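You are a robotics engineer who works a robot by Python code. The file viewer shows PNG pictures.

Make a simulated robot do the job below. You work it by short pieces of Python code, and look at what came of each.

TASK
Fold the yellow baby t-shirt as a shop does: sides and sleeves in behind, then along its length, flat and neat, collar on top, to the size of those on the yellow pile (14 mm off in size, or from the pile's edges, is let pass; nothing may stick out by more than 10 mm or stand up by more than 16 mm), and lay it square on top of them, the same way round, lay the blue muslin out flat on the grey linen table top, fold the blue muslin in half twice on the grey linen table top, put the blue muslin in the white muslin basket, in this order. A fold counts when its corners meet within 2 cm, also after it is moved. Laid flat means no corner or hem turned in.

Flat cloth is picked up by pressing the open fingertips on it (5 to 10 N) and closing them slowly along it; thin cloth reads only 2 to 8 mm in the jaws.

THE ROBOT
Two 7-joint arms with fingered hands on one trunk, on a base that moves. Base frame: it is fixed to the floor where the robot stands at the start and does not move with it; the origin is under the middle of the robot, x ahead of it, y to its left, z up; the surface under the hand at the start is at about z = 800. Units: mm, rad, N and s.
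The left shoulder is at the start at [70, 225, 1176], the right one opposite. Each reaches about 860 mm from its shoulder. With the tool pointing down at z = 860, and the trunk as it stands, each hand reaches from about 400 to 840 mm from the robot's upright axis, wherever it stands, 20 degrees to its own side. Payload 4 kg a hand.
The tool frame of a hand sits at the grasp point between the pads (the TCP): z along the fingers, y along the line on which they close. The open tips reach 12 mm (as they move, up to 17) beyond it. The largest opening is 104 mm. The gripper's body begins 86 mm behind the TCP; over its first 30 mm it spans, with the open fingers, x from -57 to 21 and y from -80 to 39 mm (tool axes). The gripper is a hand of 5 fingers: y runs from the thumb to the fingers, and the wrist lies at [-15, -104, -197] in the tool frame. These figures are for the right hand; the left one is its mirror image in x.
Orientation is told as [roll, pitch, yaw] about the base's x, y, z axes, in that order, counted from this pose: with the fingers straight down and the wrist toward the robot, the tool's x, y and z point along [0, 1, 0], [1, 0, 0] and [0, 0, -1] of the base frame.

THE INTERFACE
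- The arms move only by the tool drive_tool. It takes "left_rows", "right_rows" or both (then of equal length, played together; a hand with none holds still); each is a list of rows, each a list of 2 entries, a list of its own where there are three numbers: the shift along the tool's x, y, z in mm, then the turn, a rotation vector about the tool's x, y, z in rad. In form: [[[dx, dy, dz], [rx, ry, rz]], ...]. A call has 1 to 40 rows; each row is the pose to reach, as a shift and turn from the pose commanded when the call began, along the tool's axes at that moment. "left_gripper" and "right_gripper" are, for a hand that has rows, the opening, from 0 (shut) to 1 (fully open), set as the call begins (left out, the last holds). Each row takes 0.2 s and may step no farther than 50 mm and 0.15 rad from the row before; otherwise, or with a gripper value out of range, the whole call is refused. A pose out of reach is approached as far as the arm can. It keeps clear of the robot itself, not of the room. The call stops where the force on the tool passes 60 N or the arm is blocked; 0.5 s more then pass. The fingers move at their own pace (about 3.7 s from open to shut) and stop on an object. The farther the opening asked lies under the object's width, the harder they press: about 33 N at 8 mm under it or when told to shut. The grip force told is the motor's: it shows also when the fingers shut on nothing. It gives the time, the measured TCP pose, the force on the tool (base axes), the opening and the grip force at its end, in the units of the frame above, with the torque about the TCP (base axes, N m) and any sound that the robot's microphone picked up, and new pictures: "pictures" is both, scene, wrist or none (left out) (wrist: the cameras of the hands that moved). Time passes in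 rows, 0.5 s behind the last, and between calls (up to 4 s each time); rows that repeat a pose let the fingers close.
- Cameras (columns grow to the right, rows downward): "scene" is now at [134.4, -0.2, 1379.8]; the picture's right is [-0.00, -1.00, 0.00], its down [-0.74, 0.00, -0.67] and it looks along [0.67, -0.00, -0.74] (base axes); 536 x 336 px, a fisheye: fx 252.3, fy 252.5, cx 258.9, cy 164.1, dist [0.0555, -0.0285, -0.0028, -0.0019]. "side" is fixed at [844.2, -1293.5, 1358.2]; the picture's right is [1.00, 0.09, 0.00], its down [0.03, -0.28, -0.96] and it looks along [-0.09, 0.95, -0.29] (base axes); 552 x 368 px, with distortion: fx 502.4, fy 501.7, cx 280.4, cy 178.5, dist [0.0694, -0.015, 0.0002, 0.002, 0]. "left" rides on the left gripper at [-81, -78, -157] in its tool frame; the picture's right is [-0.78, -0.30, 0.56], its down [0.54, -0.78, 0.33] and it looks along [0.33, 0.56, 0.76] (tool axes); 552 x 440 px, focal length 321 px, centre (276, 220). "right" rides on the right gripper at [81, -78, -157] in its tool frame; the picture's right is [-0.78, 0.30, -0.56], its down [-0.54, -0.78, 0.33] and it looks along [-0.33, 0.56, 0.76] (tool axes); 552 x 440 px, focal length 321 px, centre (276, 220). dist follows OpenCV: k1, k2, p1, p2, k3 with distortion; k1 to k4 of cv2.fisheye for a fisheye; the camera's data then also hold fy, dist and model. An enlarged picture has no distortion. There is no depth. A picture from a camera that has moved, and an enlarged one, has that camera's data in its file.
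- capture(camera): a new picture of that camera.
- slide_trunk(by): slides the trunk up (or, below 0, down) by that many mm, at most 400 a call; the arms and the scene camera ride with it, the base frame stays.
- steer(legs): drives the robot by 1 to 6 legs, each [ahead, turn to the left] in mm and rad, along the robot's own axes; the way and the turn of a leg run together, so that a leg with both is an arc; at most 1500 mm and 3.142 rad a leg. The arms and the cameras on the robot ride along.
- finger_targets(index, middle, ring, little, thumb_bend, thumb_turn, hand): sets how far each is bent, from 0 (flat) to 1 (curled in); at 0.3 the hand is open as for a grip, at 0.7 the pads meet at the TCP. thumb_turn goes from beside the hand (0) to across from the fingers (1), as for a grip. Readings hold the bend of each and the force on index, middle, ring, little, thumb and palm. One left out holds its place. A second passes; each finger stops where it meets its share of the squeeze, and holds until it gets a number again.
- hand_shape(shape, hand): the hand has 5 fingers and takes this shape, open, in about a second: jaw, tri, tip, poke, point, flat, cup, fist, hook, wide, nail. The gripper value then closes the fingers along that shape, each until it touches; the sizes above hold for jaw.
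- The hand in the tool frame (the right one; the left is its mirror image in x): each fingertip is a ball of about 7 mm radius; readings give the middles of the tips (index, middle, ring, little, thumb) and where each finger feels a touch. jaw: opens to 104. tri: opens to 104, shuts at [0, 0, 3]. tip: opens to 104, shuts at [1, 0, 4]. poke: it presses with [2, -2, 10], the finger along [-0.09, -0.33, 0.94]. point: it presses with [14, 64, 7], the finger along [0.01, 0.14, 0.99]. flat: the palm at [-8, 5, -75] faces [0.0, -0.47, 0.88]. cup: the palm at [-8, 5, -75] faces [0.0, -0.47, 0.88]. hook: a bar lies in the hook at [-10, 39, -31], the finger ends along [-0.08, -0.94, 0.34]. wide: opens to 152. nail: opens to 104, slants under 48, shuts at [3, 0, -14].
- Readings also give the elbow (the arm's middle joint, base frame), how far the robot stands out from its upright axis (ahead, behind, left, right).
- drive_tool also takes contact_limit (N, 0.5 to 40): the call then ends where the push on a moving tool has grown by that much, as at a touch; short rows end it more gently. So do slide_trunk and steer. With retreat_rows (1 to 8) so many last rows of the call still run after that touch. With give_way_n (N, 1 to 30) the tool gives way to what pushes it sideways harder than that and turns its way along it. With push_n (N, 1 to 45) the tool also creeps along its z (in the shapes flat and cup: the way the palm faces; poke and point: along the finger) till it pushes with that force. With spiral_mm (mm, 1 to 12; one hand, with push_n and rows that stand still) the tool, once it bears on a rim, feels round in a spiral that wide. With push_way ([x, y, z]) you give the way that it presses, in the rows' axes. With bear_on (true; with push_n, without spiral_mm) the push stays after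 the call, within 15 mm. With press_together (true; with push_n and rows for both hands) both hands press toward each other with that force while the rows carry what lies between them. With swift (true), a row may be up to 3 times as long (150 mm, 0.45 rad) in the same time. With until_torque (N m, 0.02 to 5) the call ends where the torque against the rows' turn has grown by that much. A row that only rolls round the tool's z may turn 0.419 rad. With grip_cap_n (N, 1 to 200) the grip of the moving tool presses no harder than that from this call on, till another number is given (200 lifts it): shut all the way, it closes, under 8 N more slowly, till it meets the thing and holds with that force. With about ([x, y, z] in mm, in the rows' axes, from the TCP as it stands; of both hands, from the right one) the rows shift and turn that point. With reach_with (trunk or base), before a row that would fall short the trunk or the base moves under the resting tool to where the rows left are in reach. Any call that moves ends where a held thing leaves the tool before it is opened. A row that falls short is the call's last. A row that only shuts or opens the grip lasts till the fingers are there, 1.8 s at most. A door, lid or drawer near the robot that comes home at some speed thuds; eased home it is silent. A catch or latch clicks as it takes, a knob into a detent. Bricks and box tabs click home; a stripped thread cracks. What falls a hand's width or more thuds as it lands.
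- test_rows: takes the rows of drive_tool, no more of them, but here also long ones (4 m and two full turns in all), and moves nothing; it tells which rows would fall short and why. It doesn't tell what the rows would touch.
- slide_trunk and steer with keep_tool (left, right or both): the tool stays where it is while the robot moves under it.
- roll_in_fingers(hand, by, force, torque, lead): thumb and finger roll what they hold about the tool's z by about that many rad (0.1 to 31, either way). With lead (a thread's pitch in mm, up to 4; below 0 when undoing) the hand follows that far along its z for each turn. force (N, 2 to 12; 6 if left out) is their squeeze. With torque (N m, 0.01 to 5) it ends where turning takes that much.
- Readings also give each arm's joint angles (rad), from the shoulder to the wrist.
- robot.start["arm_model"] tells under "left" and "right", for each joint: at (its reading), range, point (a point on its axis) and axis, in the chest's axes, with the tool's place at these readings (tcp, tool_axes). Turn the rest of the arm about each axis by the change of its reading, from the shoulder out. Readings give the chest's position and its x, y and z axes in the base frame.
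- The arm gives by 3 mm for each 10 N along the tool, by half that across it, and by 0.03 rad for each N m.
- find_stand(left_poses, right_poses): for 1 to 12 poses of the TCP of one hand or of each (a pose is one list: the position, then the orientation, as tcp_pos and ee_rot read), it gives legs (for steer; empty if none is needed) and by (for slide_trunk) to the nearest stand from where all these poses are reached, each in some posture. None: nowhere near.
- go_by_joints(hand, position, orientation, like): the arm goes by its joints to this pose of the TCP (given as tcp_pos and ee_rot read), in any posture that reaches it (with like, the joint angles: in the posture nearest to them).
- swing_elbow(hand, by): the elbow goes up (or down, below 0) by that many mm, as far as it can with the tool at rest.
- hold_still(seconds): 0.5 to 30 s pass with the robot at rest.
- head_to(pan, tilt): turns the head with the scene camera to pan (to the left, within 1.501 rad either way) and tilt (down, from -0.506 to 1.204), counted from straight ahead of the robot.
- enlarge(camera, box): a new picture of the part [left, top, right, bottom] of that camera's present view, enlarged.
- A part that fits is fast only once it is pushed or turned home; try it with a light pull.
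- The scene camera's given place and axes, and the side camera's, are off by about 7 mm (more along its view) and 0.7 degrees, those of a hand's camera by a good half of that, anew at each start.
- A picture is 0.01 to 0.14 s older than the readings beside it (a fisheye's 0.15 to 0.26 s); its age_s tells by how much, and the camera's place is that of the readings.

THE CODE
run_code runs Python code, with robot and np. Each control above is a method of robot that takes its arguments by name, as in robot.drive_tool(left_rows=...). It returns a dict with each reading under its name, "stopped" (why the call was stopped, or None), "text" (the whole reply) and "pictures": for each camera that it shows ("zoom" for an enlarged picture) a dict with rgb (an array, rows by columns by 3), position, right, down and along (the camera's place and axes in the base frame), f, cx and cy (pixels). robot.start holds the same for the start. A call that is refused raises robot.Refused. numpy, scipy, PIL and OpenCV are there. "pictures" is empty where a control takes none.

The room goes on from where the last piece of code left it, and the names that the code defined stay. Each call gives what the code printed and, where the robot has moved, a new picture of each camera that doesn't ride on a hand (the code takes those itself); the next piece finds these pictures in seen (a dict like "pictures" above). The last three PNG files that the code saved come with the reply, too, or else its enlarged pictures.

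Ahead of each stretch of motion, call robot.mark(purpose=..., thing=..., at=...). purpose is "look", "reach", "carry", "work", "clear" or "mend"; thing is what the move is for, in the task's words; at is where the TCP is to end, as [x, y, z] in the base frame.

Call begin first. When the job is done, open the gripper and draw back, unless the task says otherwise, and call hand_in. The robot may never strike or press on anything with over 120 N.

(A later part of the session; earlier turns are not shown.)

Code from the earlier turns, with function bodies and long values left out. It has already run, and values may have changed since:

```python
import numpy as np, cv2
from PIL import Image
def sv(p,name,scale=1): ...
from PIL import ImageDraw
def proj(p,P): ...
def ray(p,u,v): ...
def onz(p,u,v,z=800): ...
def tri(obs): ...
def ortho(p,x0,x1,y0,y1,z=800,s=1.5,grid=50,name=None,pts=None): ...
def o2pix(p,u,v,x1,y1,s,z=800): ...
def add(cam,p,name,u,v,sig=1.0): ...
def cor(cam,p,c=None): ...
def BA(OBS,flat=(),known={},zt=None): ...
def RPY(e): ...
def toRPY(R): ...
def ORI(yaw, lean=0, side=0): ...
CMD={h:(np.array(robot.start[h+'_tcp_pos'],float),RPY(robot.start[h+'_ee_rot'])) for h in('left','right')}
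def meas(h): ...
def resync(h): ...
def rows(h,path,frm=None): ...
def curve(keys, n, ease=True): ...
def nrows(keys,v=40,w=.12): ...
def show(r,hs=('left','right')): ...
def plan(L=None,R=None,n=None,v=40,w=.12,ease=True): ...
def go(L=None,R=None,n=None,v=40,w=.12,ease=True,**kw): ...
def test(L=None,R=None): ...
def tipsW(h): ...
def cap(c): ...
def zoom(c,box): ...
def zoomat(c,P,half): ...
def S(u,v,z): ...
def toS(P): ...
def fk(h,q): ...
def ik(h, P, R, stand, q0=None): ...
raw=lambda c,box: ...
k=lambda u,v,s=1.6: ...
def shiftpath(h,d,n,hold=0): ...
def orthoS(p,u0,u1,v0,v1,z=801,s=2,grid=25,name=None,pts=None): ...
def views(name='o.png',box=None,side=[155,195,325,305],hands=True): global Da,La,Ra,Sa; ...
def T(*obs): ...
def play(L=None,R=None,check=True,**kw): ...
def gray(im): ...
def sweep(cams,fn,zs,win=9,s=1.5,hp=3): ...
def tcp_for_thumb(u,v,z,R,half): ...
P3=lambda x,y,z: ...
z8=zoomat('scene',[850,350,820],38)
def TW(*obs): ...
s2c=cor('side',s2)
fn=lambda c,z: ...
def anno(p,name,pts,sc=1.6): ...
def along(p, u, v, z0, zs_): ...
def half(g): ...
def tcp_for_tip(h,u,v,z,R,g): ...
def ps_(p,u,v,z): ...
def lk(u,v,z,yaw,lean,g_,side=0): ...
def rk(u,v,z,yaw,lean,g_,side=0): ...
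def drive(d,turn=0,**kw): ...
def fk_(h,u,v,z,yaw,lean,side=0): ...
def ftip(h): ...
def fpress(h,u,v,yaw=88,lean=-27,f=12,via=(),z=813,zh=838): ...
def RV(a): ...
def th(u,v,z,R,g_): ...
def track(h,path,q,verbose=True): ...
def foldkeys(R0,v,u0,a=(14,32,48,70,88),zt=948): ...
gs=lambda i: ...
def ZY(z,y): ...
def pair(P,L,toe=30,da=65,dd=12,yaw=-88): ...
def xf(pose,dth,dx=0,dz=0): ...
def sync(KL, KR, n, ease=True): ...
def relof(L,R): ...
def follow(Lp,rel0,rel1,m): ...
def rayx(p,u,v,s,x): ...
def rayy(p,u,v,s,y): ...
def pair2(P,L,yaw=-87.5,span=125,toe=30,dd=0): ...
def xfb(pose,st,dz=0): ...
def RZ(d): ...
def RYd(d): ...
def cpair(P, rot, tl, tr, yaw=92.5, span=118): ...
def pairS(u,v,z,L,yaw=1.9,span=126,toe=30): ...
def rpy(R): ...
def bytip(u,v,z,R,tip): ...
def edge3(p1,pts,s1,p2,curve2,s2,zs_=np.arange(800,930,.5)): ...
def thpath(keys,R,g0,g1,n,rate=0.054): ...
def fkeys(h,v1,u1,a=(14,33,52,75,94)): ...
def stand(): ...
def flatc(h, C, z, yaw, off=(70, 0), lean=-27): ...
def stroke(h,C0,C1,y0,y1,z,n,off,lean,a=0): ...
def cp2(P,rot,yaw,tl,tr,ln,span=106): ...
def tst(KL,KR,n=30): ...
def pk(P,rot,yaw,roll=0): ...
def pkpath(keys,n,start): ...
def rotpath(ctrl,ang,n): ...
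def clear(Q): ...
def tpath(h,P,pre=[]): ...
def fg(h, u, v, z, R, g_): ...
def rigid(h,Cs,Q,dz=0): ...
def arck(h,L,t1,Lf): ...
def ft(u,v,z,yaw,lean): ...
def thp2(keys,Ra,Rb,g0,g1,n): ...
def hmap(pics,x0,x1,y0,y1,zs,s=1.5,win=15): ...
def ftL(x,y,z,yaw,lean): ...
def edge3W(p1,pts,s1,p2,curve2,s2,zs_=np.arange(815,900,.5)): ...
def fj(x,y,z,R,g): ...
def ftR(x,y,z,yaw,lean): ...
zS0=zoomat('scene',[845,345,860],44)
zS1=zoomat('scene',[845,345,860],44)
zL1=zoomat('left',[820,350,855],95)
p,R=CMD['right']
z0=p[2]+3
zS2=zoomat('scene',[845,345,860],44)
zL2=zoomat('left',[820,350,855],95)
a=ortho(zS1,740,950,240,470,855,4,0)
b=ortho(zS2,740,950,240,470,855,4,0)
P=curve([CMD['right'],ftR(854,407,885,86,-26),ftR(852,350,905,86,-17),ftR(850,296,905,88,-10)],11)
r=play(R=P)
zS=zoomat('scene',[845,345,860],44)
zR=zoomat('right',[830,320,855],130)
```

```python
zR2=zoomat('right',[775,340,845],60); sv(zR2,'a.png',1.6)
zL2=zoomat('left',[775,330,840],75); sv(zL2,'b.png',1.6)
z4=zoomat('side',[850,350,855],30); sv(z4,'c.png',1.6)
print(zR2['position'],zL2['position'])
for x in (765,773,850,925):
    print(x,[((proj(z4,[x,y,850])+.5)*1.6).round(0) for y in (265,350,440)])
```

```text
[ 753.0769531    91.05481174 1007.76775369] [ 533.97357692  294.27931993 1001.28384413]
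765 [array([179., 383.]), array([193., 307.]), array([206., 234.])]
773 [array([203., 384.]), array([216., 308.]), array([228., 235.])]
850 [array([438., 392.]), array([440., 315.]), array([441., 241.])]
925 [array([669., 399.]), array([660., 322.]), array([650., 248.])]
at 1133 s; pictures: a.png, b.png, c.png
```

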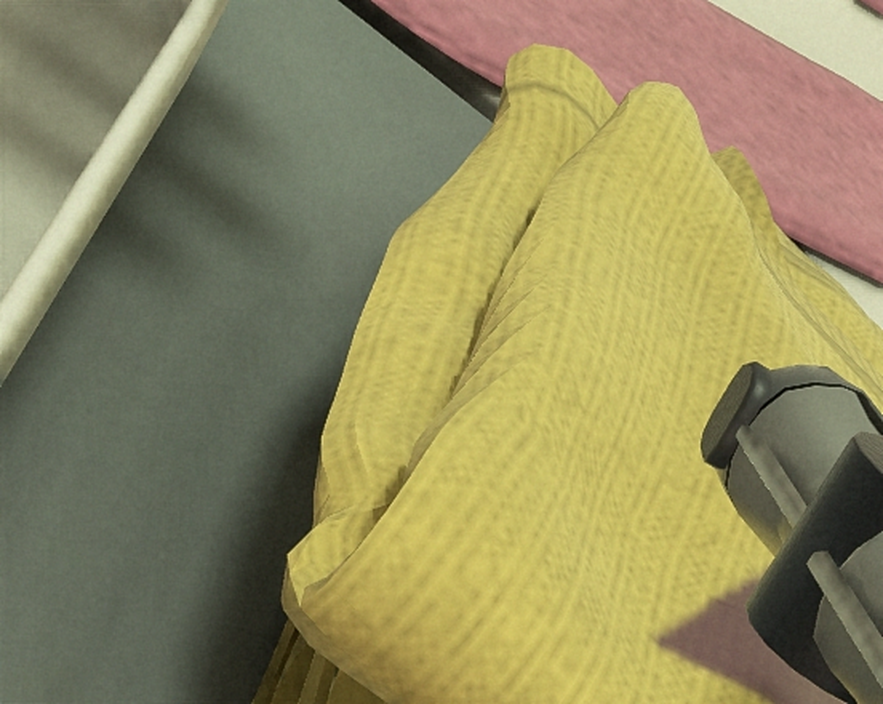

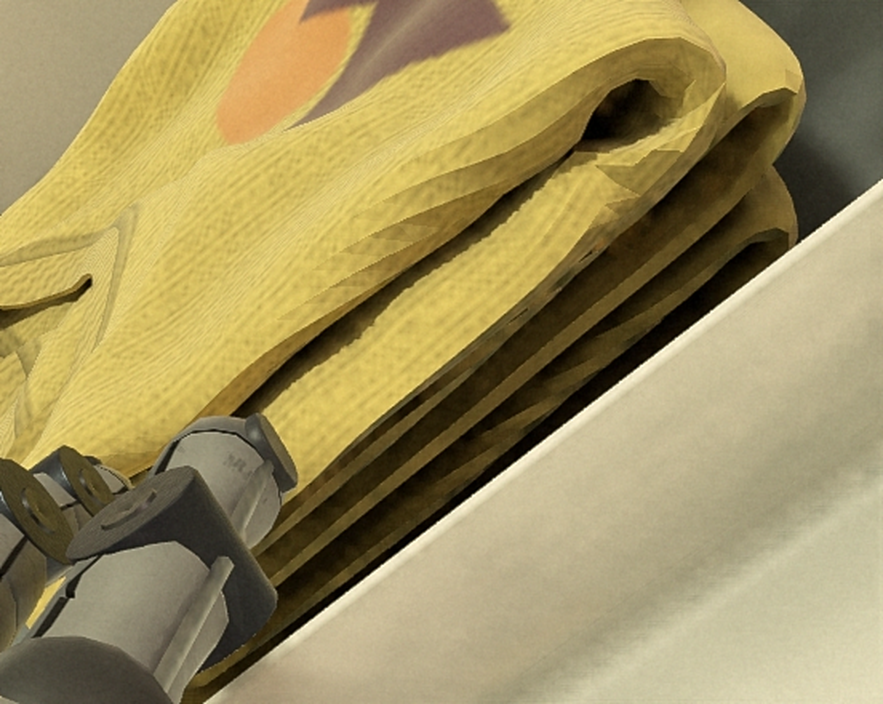

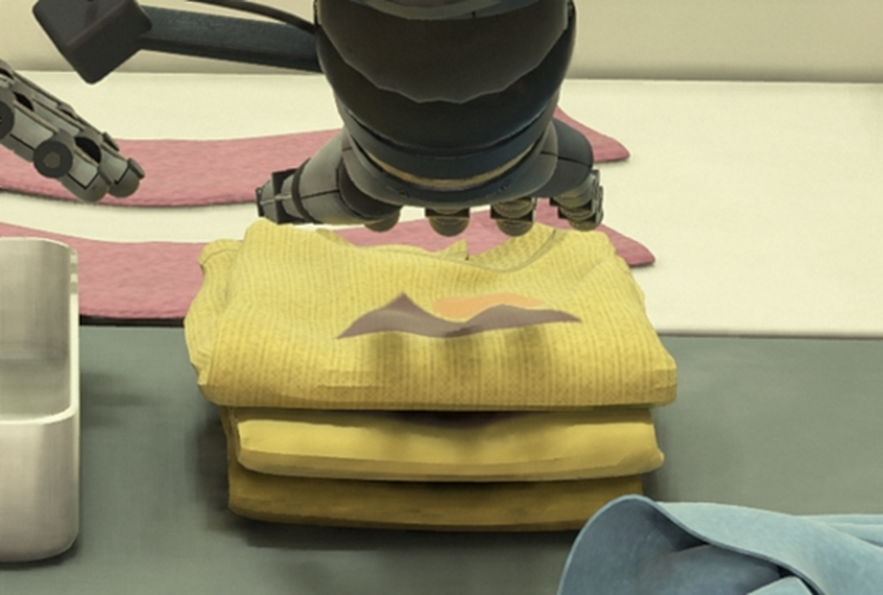

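```python
G=globals(); L=[]
for n_,v in list(G.items()):
    if isinstance(v,dict) and 'rgb' in v and 'position' in v:
        try:
            q=proj(v,np.array([850,350,840.])); H,W=v['rgb'].shape[:2]
            if 0<q[0]<W and 0<q[1]<H:
                d=np.linalg.norm(v['position']-[850,350,840]); L.append((n_,round(v['f']/d,2),v['position'].round(0).tolist()))
        except Exception as e: pass
print(len(L)); print(L)
ims=[]
for n_,_,_ in L:
    im=Image.fromarray(ortho(G[n_],740,960,240,470,840,.65,0)); ImageDraw.Draw(im).text((2,2),n_,fill=(255,0,0)); ims.append(np.array(im))
while len(ims)%8: ims.append(np.zeros_like(ims[0]))
Image.fromarray(np.vstack([np.hstack(ims[i:i+8]) for i in range(0,len(ims),8)])).save('a.png')
```

```text
50
[('z1', np.float64(0.78), [844.0, -1296.0, 1360.0]), ('z3', np.float64(2.48), [686.0, 457.0, 1028.0]), ('s2', np.float64(1.81), [844.0, -1294.0, 1358.0]), ('L0', np.float64(0.54), [484.0, 157.0, 1264.0]), ('S0', np.float64(0.26), [134.0, -0.0, 1380.0]), ('D0', np.float64(0.29), [844.0, -1294.0, 1358.0]), ('lz', np.float64(1.83), [484.0, 157.0, 1264.0]), ('S1', np.float64(0.3), [303.0, -2.0, 1380.0]), ('z4', np.float64(1.81), [844.0, -1296.0, 1360.0]), ('z5', np.float64(1.73), [301.0, 0.0, 1380.0]), ('L1', np.float64(0.63), [650.0, 158.0, 1264.0]), ('s4', np.float64(1.67), [844.0, -1294.0, 1358.0]), ('pl', np.float64(0.91), [540.0, 272.0, 987.0]), ('R2', np.float64(0.42), [636.0, -363.0, 998.0]), ('La', np.float64(0.64), [500.0, 142.0, 1140.0]), ('z7', np.float64(1.75), [297.0, -2.0, 1465.0]), ('z8', np.float64(1.68), [377.0, -2.0, 1464.0]), ('z5c', np.float64(1.72), [299.0, -1.0, 1384.0]), ('lzc', np.float64(1.81), [479.0, 153.0, 1272.0]), ('z2c', np.float64(1.44), [133.0, -2.0, 1384.0]), ('s2c', np.float64(1.8), [844.0, -1296.0,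 1360.0]), ('zc', np.float64(2.34), [442.0, 187.0, 1463.0]), ('pr', np.float64(1.11), [710.0, 455.0, 1070.0]), ('zr', np.float64(2.08), [688.0, 450.0, 1018.0]), ('zl', np.float64(2.14), [525.0, 266.0, 989.0]), ('zs2', np.float64(1.69), [844.0, -1296.0, 1360.0]), ('pR', np.float64(1.11), [710.0, 455.0, 1070.0]), ('pL', np.float64(0.87), [525.0, 266.0, 989.0]), ('zp', np.float64(1.18), [232.0, -14.0, 1463.0]), ('zp0', np.float64(1.41), [393.0, -1.0, 1464.0]), ('za', np.float64(1.36), [393.0, -1.0, 1464.0]), ('pS', np.float64(1.33), [442.0, 186.0, 1463.0]), ('p_', np.float64(0.52), [229.0, -16.0, 1462.0]), ('p0_', np.float64(0.26), [133.0, -2.0, 1384.0]), ('zr2', np.float64(0.56), [162.0, -143.0, 815.0]), ('zr3', np.float64(1.53), [157.0, -119.0, 813.0]), ('zc0', np.float64(1.58), [442.0, 187.0, 1463.0]), ('zs0', np.float64(1.5), [844.0, -1296.0, 1360.0]), ('zR', np.float64(1.68), [753.0, 91.0, 1008.0]), ('zL', np.float64(2.13), [534.0, 294.0, 1001.0]), ('z2R', np.float64(5.44), [710.0, 455.0, 1070.0]), ('z2S', np.float64(2.62), [442.0, 187.0, 1463.0]), ('zS', np.float64(1.83), [442.0, 186.0, 1463.0]), ('zS0', np.float64(1.83), [441.0, 186.0, 1463.0]), ('zL0', np.float64(2.14), [534.0, 294.0, 1001.0]), ('zS1', np.float64(1.83), [442.0, 186.0, 1463.0]), ('zL1', np.float64(2.14), [534.0, 294.0, 1001.0]), ('zS2', np.float64(1.83), [442.0, 186.0, 1463.0]), ('zL2', np.float64(2.62), [534.0, 294.0, 1001.0]), ('zR2', np.float64(3.64), [753.0, 91.0, 1008.0])]
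at 1133 s; pictures: a.png
```

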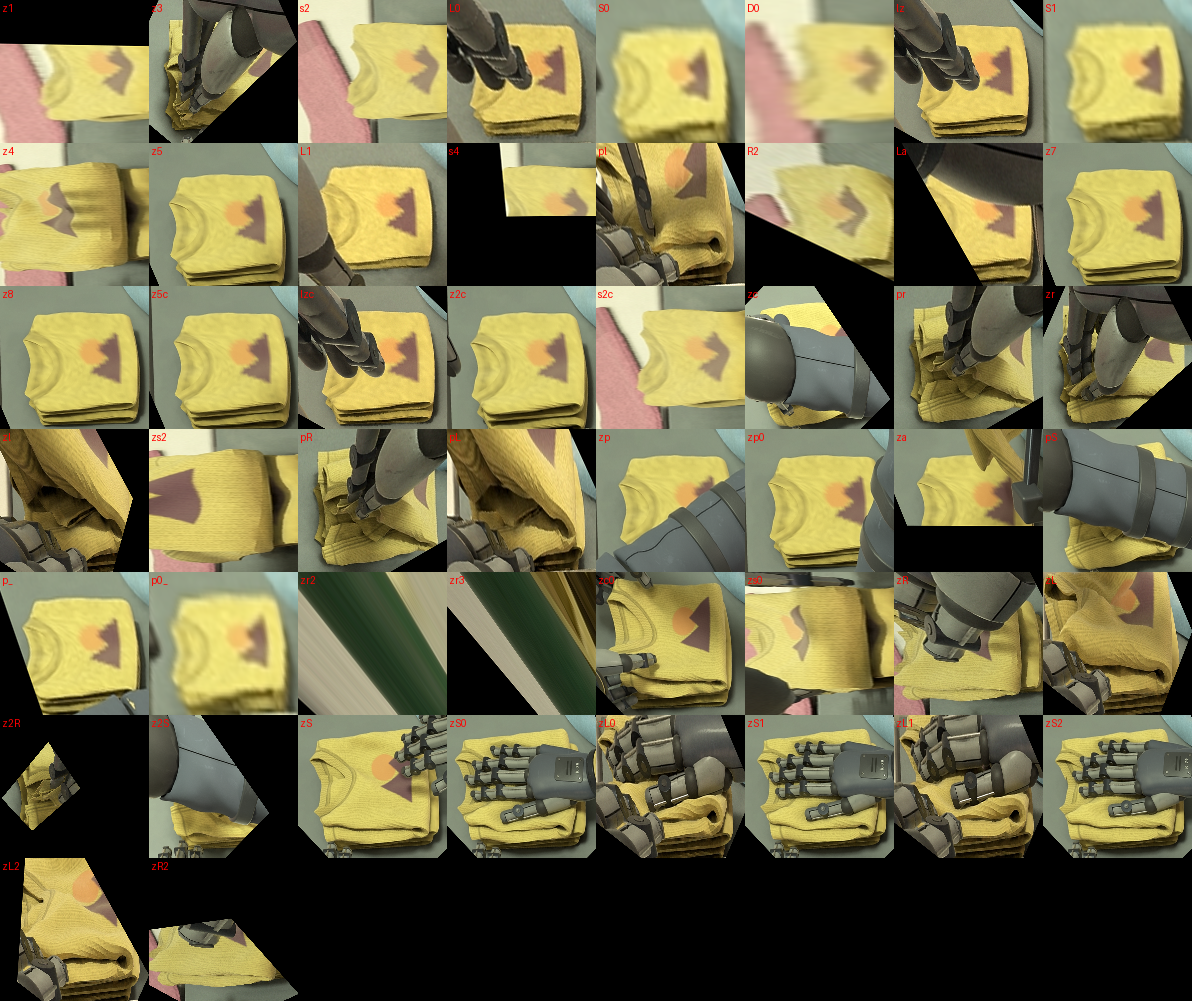

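```python
ortho(z8,740,950,240,470,836,4,20,'a.png');
sv(s2c,'b.png',1.6)
for x in (765,773,850,925):
    print(x,[((proj(s2c,[x,y,835])+.5)*1.6).round(0) for y in (265,350,440)])
ortho(zS,740,950,240,470,836,4,20,'c.png');
```

```text
765 [array([160., 317.]), array([173., 240.]), array([186., 165.])]
773 [array([184., 318.]), array([196., 240.]), array([208., 166.])]
850 [array([418., 326.]), array([419., 247.]), array([421., 172.])]
925 [array([648., 334.]), array([638., 254.]), array([629., 178.])]
at 1133 s; pictures: a.png, b.png, c.png
```

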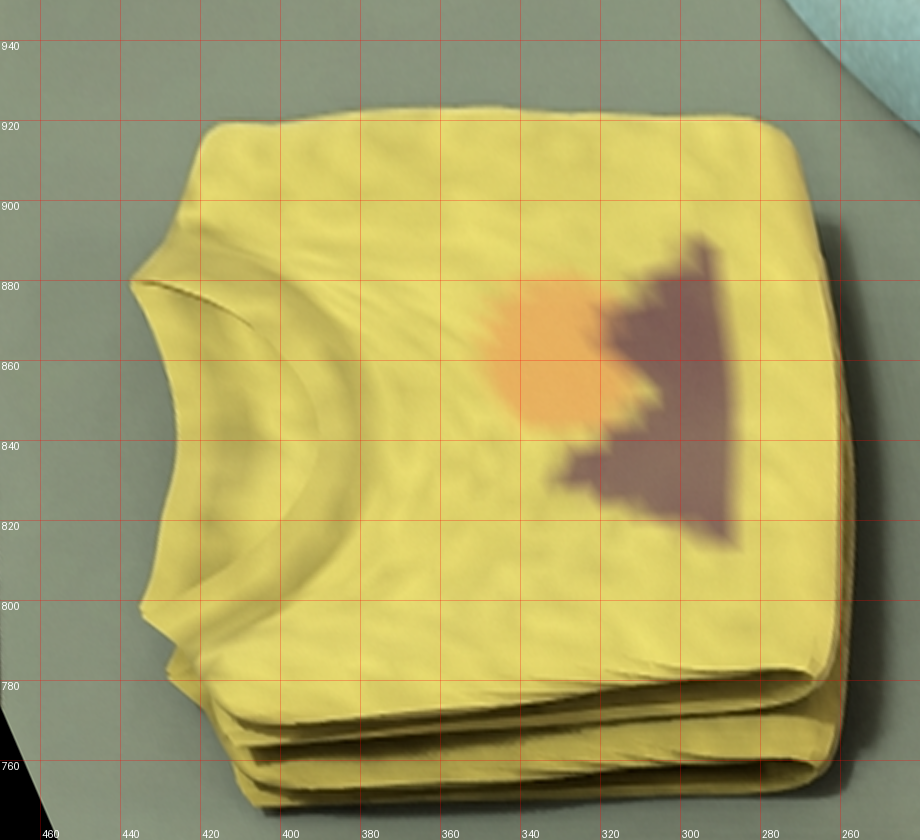

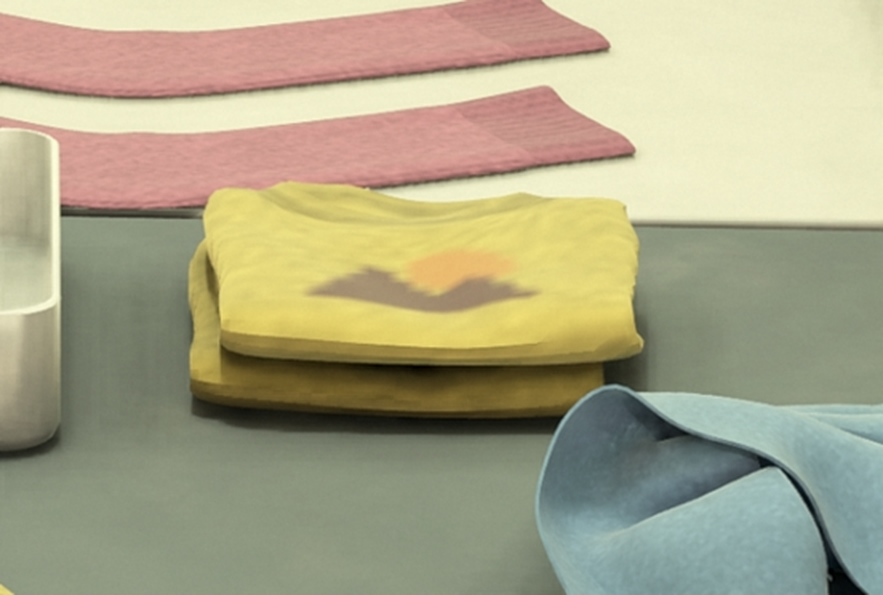

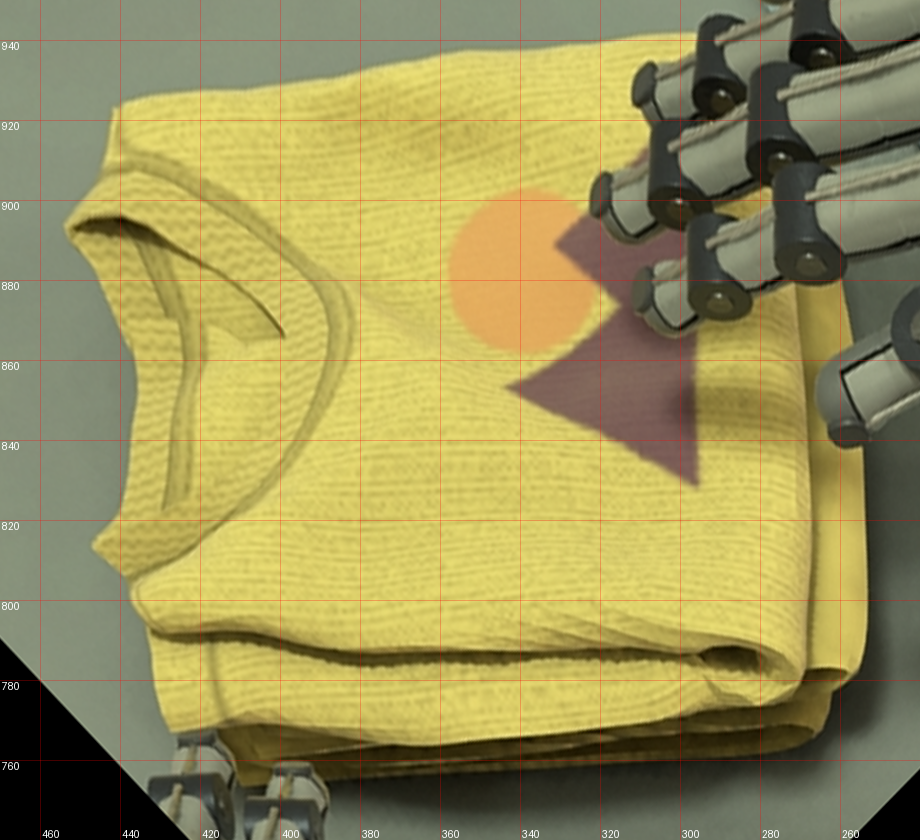

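```python
P=curve([CMD['right'],ftR(850,306,885,88,-19),ftR(850,308,855,88,-23)],9)
print(tpath('right',P))
robot.mark(purpose='work',thing='yellow baby t-shirt',at=P[-1][0].round().tolist())
r=play(R=P); print(tipsW('right').round(0), r['right_elbow'])
zS0=zoomat('scene',[845,345,860],44); sv(zS0,'a.png',1.6)
zL0=zoomat('left',[820,320,850],95); sv(zL0,'c.png',1.6)
```

```text
['every row is in reach']
t 1135.2 stopped None
  right [837.7, 218.1, 794.9] [-0.   -0.41  1.54] F [-1.3, -0.1, 1.5] w 95.9 g 0.2 ff [0.0, 0.0, 0.0, 0.0, 0.0, 0.0]
[[829. 297. 856.]
 [852. 307. 855.]
 [872. 298. 856.]
 [895. 272. 859.]
 [797. 253. 860.]] [822.0, -183.0, 1146.0]
at 1135 s; pictures: scene, side, a.png, c.png
```

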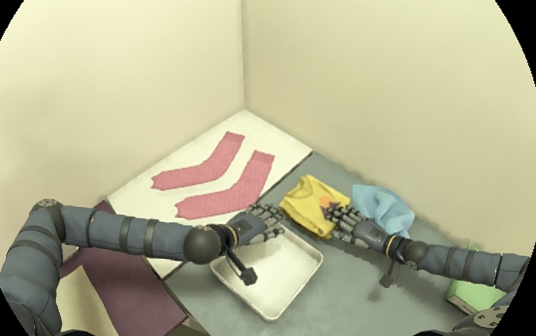

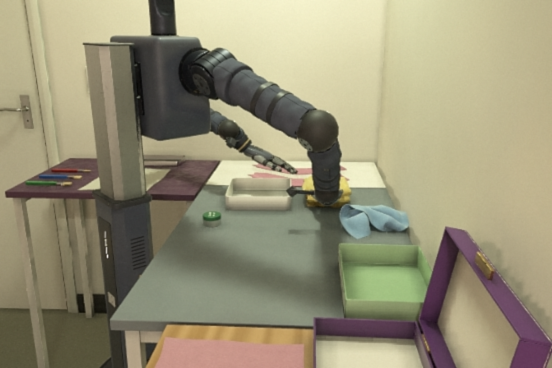

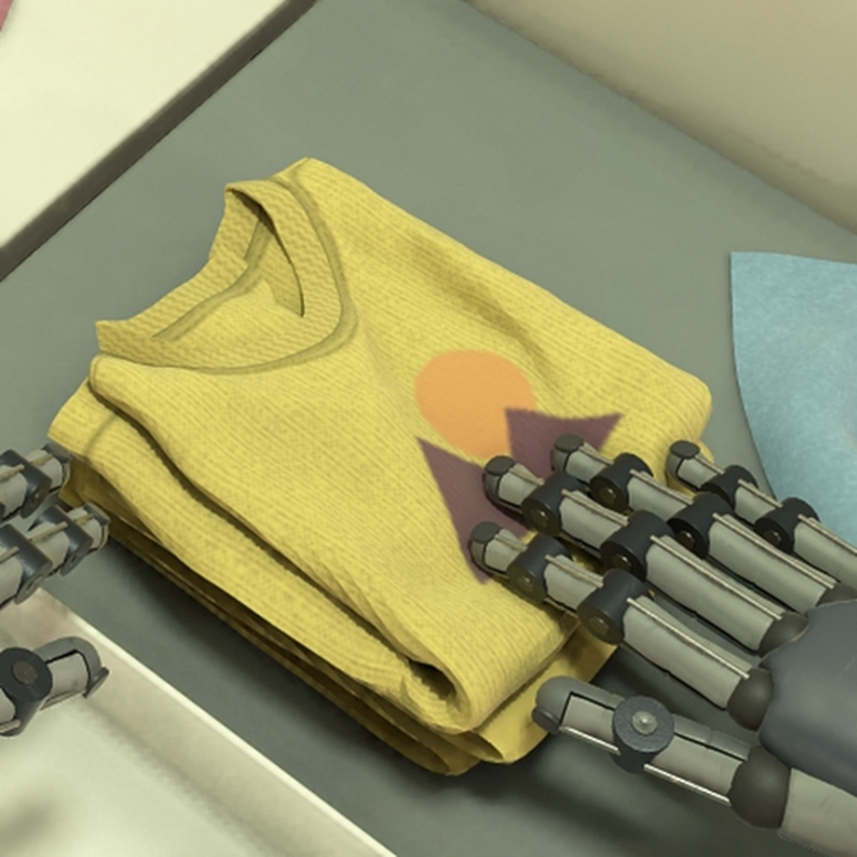

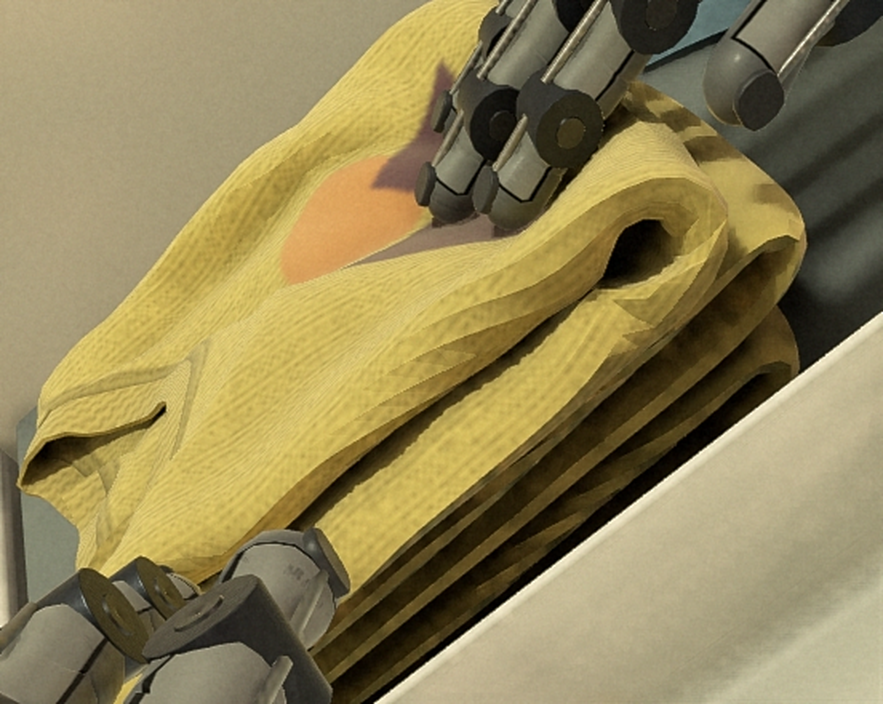

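```python
P=[ftR(850,308,852,88,-23),ftR(850,308,851.5,88,-23)]+[ftR(850+dx,308+dy,851.5,88,-23) for dx,dy in ((.4,-1.5),(1.2,-4.5),(2,-7.5),(2.5,-10))]
robot.mark(purpose='work',thing='yellow baby t-shirt',at=P[-1][0].round().tolist())
r=play(R=P); print(tipsW('right').round(0))
zS1=zoomat('scene',[845,345,860],44); sv(zS1,'a.png',1.6)
zL1=zoomat('left',[820,320,850],95); sv(zL1,'c.png',1.6)
a=ortho(zS0,740,950,240,470,855,4,0); b=ortho(zS1,740,950,240,470,855,4,0)
Image.fromarray(np.stack([a[...,0],b[...,0],b[...,0]],-1)).save('b.png')
```

```text
t 1137.0 stopped None
  right [840.5, 209.5, 792.8] [-0.   -0.41  1.54] F [-0.7, 1.4, 1.6] w 95.9 g 0.0 ff [0.1, 0.0, 0.0, 0.0, 0.0, 0.0]
[[831. 287. 858.]
 [853. 298. 855.]
 [875. 289. 854.]
 [897. 263. 857.]
 [800. 245. 858.]]
at 1137 s; pictures: scene, side, a.png, c.png, b.png
```

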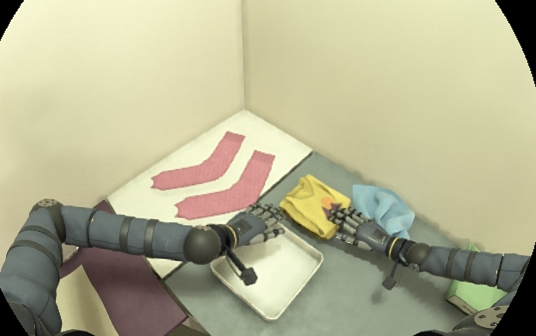

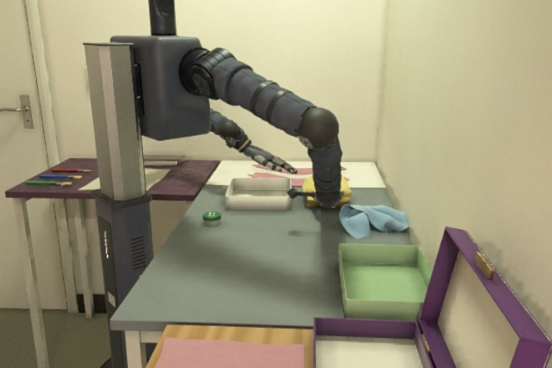

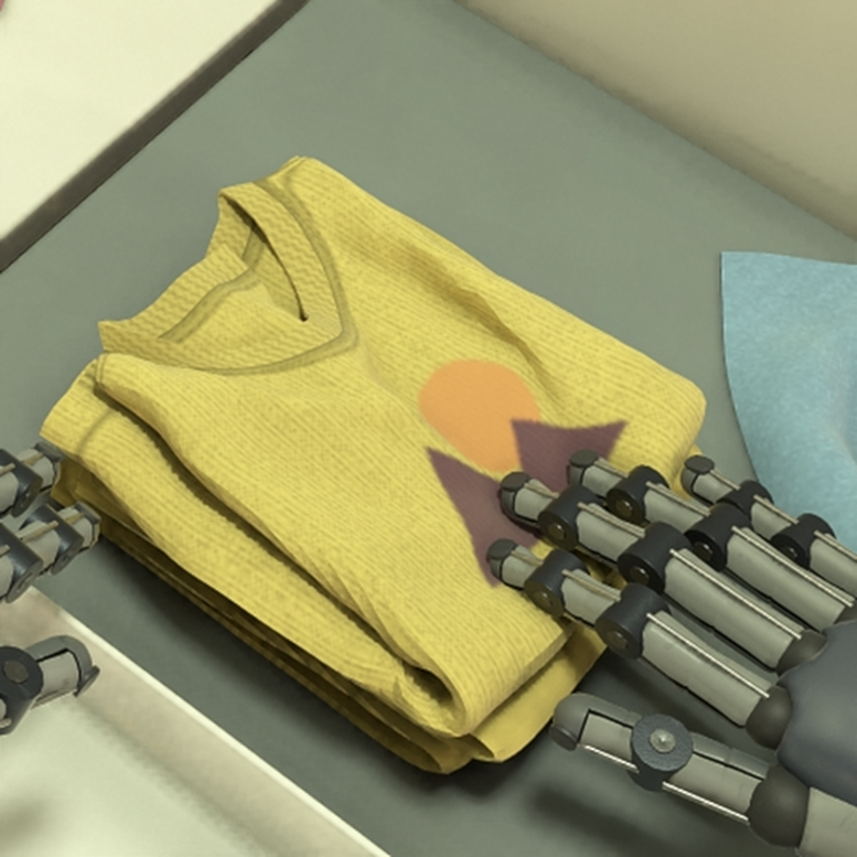

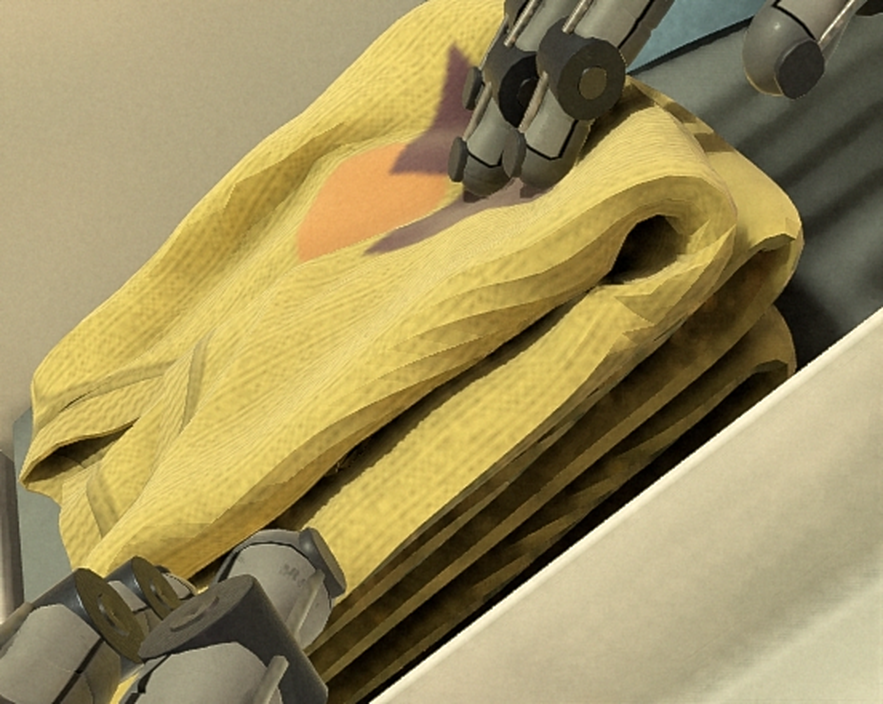

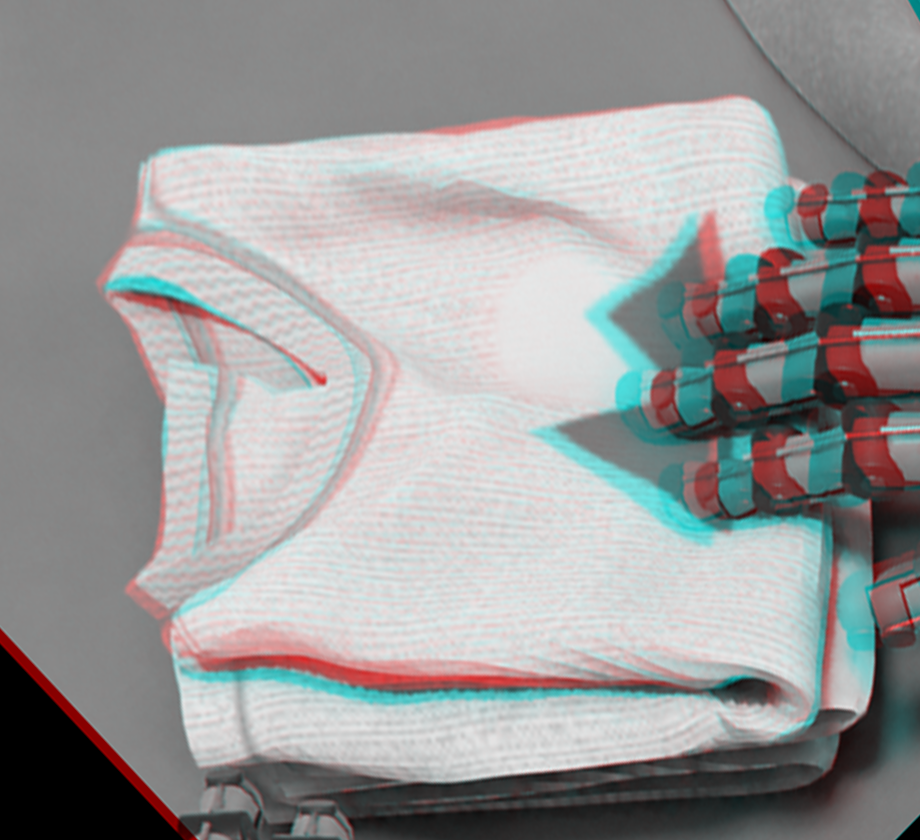

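```python
P=[ftR(852.5,298,849.5,88,-22)]+[ftR(852.5+dx,298+dy,849.3,88,-22) for dx,dy in ((.3,-1.5),(.8,-4),(1.2,-7),(1.5,-9))]
robot.mark(purpose='work',thing='yellow baby t-shirt',at=P[-1][0].round().tolist())
r=play(R=P); print(tipsW('right').round(0))
zS2=zoomat('scene',[845,345,860],44); sv(zS2,'a.png',1.6)
zL2=zoomat('left',[820,320,850],95); sv(zL2,'c.png',1.6)
a=ortho(zS1,740,950,240,470,855,4,0); b=ortho(zS2,740,950,240,470,855,4,0)
Image.fromarray(np.stack([a[...,0],b[...,0],b[...,0]],-1)).save('b.png')
```

```text
t 1138.5 stopped None
  right [841.2, 200.8, 793.1] [-0.   -0.4   1.54] F [-0.9, 2.0, 4.1] w 95.9 g 0.1 ff [0.1, 0.0, 0.0, 0.0, 0.1, 0.1]
[[831. 279. 852.]
 [855. 290. 852.]
 [877. 281. 854.]
 [898. 255. 856.]
 [801. 236. 858.]]
at 1140 s; pictures: scene, side, a.png, c.png, b.png
```

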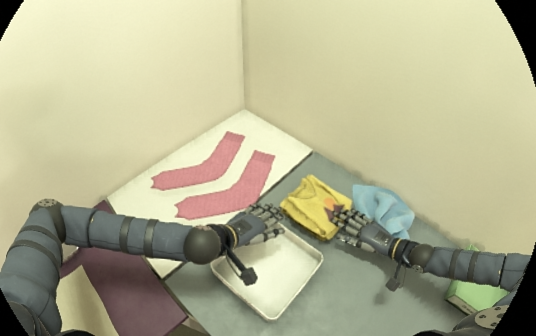

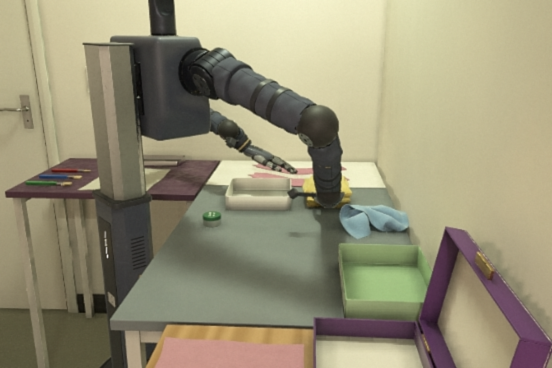

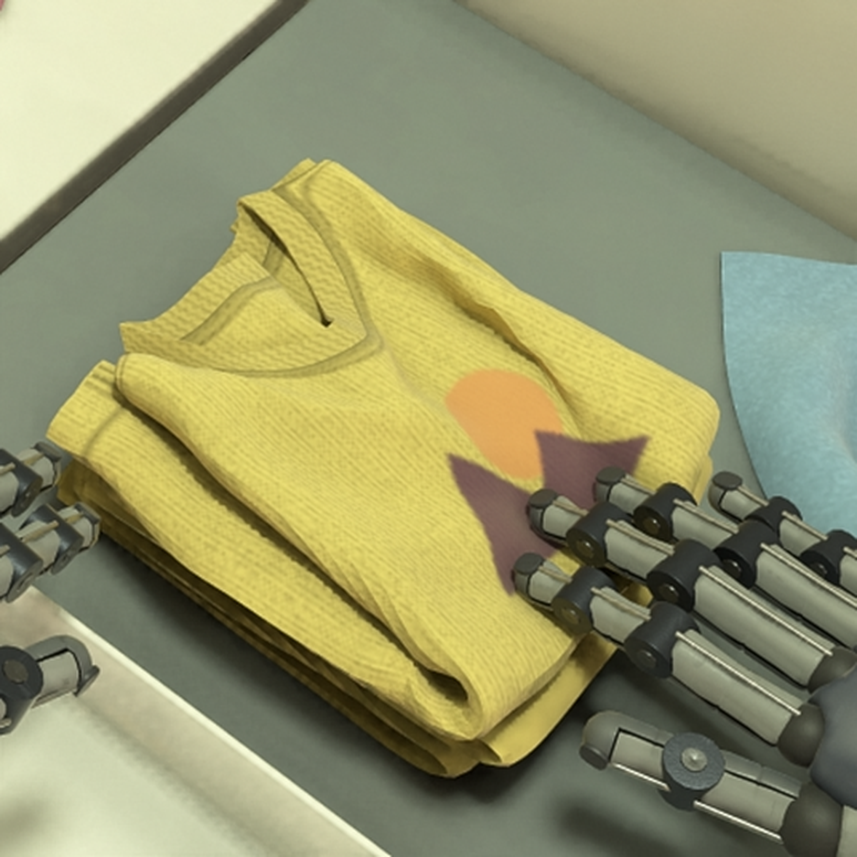

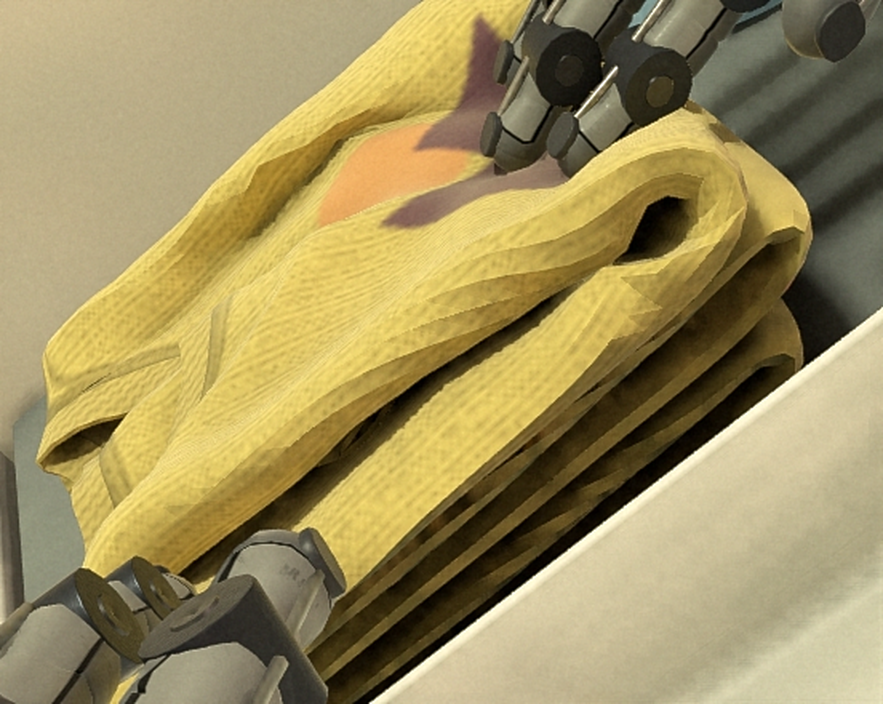

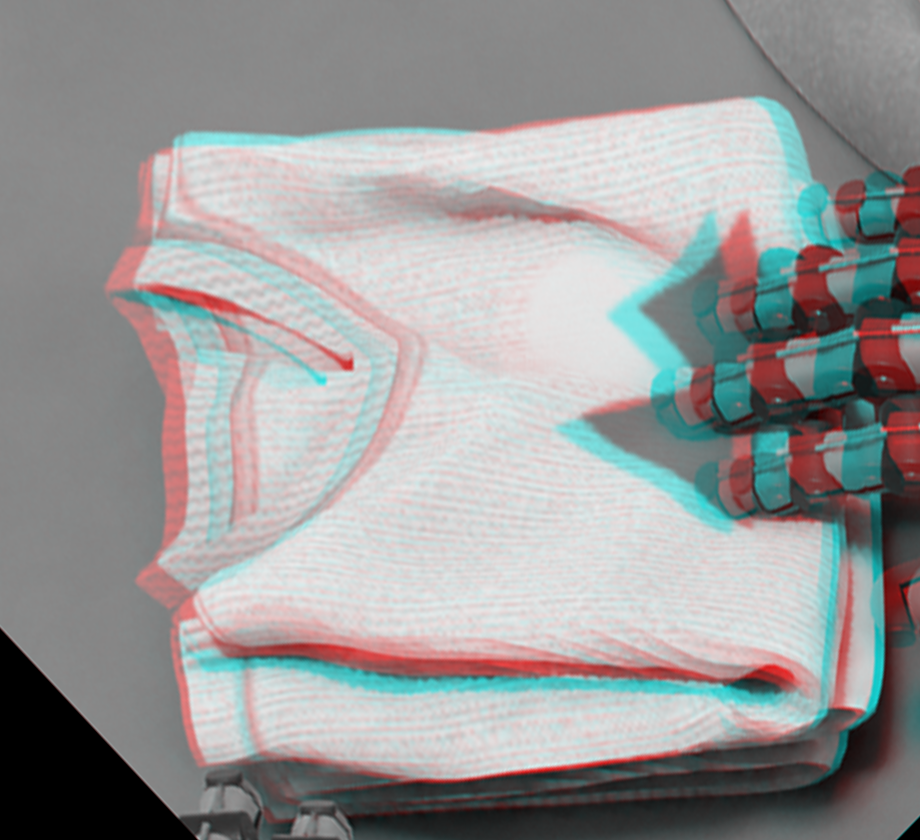

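```python
P=curve([CMD['left'],ftL(768,368,874,2,-10),ftL(777,362,850,2,-10)],7)+[ftL(x,362,849.5,2,-10) for x in (778,781,785,789,792)]
robot.mark(purpose='work',thing='yellow baby t-shirt',at=P[-1][0].round().tolist())
r=play(L=P); print(tipsW('left').round(0)); show(r,['right'])
zS3=zoomat('scene',[845,345,860],44); sv(zS3,'a.png',1.6)
zR3=zoomat('right',[790,330,850],110); sv(zR3,'c.png',1.6)
zL3=zoomat('left',[800,330,850],110); sv(zL3,'b.png',1.6)
```

```text
t 1142.5 stopped None
  left [692.2, 348.6, 811.7] [ 0.   -0.18  0.04] F [-1.5, -0.2, 1.7] w 95.9 g 0.1 ff [0.1, 0.0, 0.0, 0.0, 0.0, 0.1]
[[782. 341. 853.]
 [792. 363. 851.]
 [784. 384. 853.]
 [758. 405. 861.]
 [739. 310. 867.]]
t 1142.5 stopped None
  right [841.5, 199.2, 792.5] [-0.   -0.4   1.54] F [-0.1, -1.1, 3.7] w 0.0 g 0.1 ff [0.0, 0.1, 0.0, 0.0, 0.0, 0.0]
at 1143 s; pictures: scene, side, a.png, c.png, b.png
```

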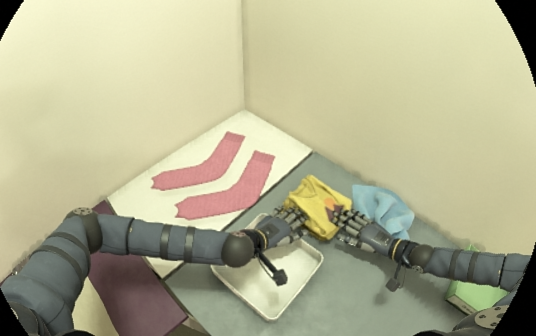

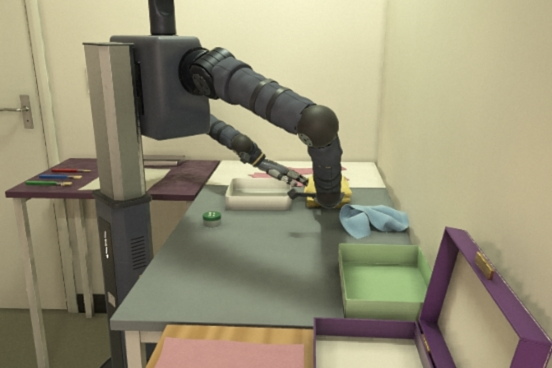

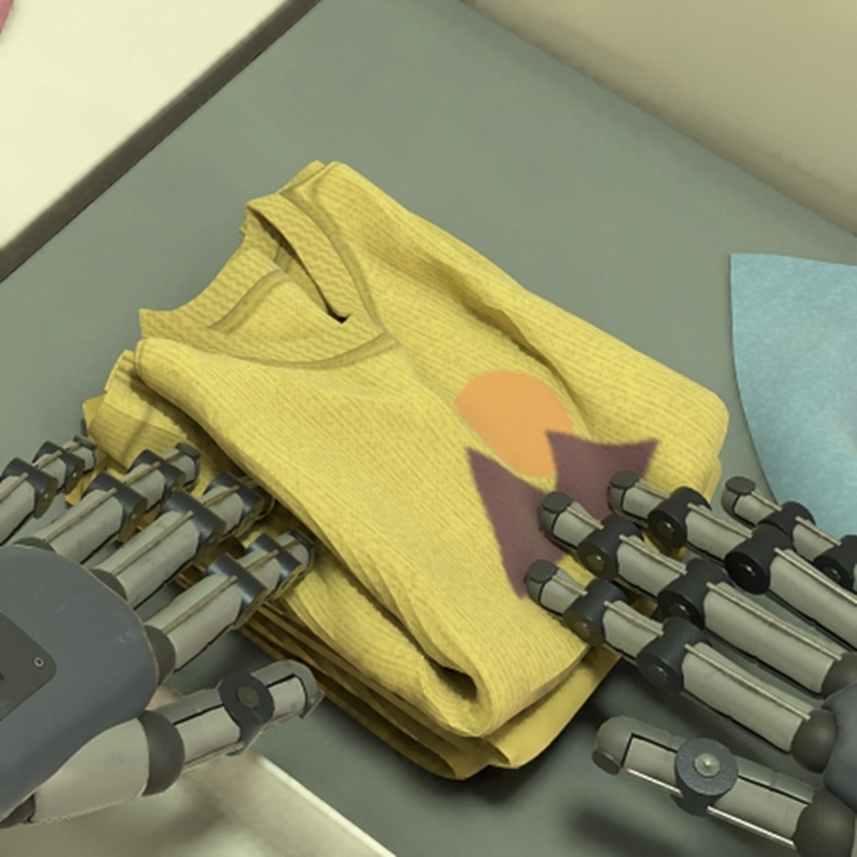

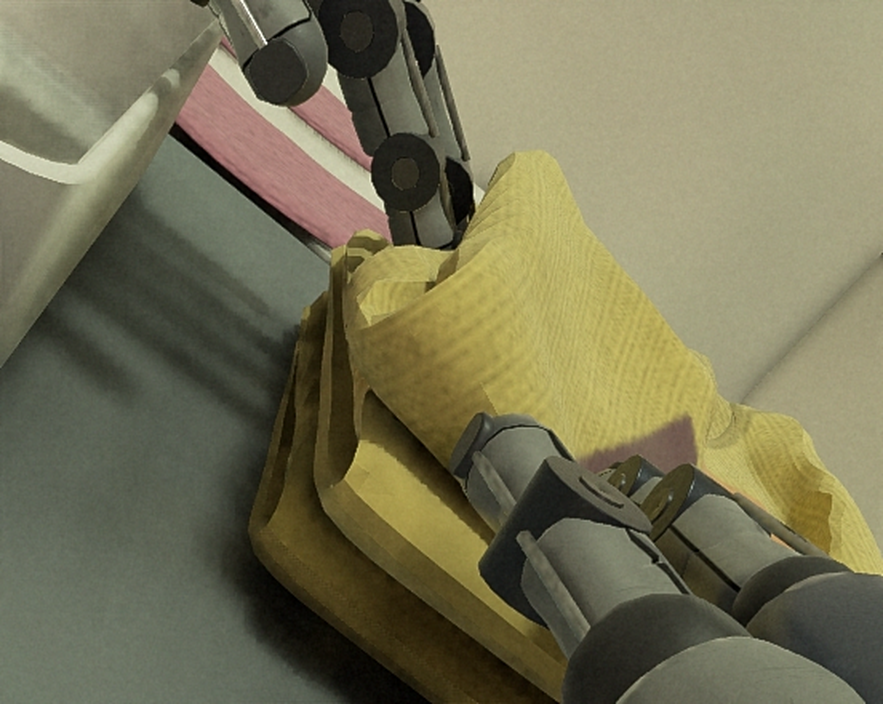

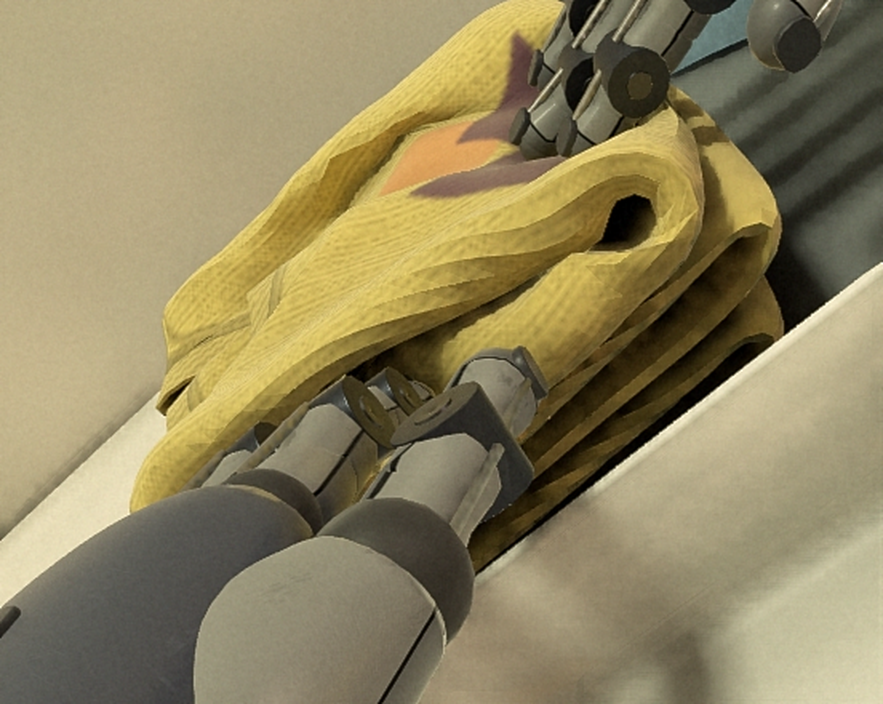

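```python
PL=curve([CMD['left'],ftL(789,362,856,2,-10),ftL(776,363,865,2,-10),ftL(735,375,895,2,-12)],7)
PR=[CMD['right']]*3+curve([CMD['right'],ftR(854,289,868,88,-22),ftR(850,270,905,88,-18)],4)
robot.mark(purpose='clear',thing='yellow baby t-shirt',at=PL[-1][0].round().tolist())
r=play(L=PL,R=PR)
zS=zoomat('scene',[845,345,860],44); ortho(zS,740,950,240,470,855,4,20,'a.png')
zR=zoomat('right',[810,330,855],120); sv(zR,'c.png',1.6)
zL=zoomat('left',[810,340,855],110); sv(zL,'b.png',1.6)
```

```text
t 1144.7 stopped None
  left [636.4, 362.6, 853.7] [ 0.   -0.21  0.04] F [1.8, -0.1, 0.4] w 95.9 g 0.0 ff [0.0, 0.0, 0.0, 0.1, 0.0, 0.0]
  right [837.8, 175.1, 852.6] [-0.   -0.32  1.54] F [1.9, -1.2, -0.5] w 0.0 g 0.0 ff [0.0, 0.1, 0.1, 0.0, 0.1, 0.0]
at 1145 s; pictures: scene, side, a.png, c.png, b.png
```

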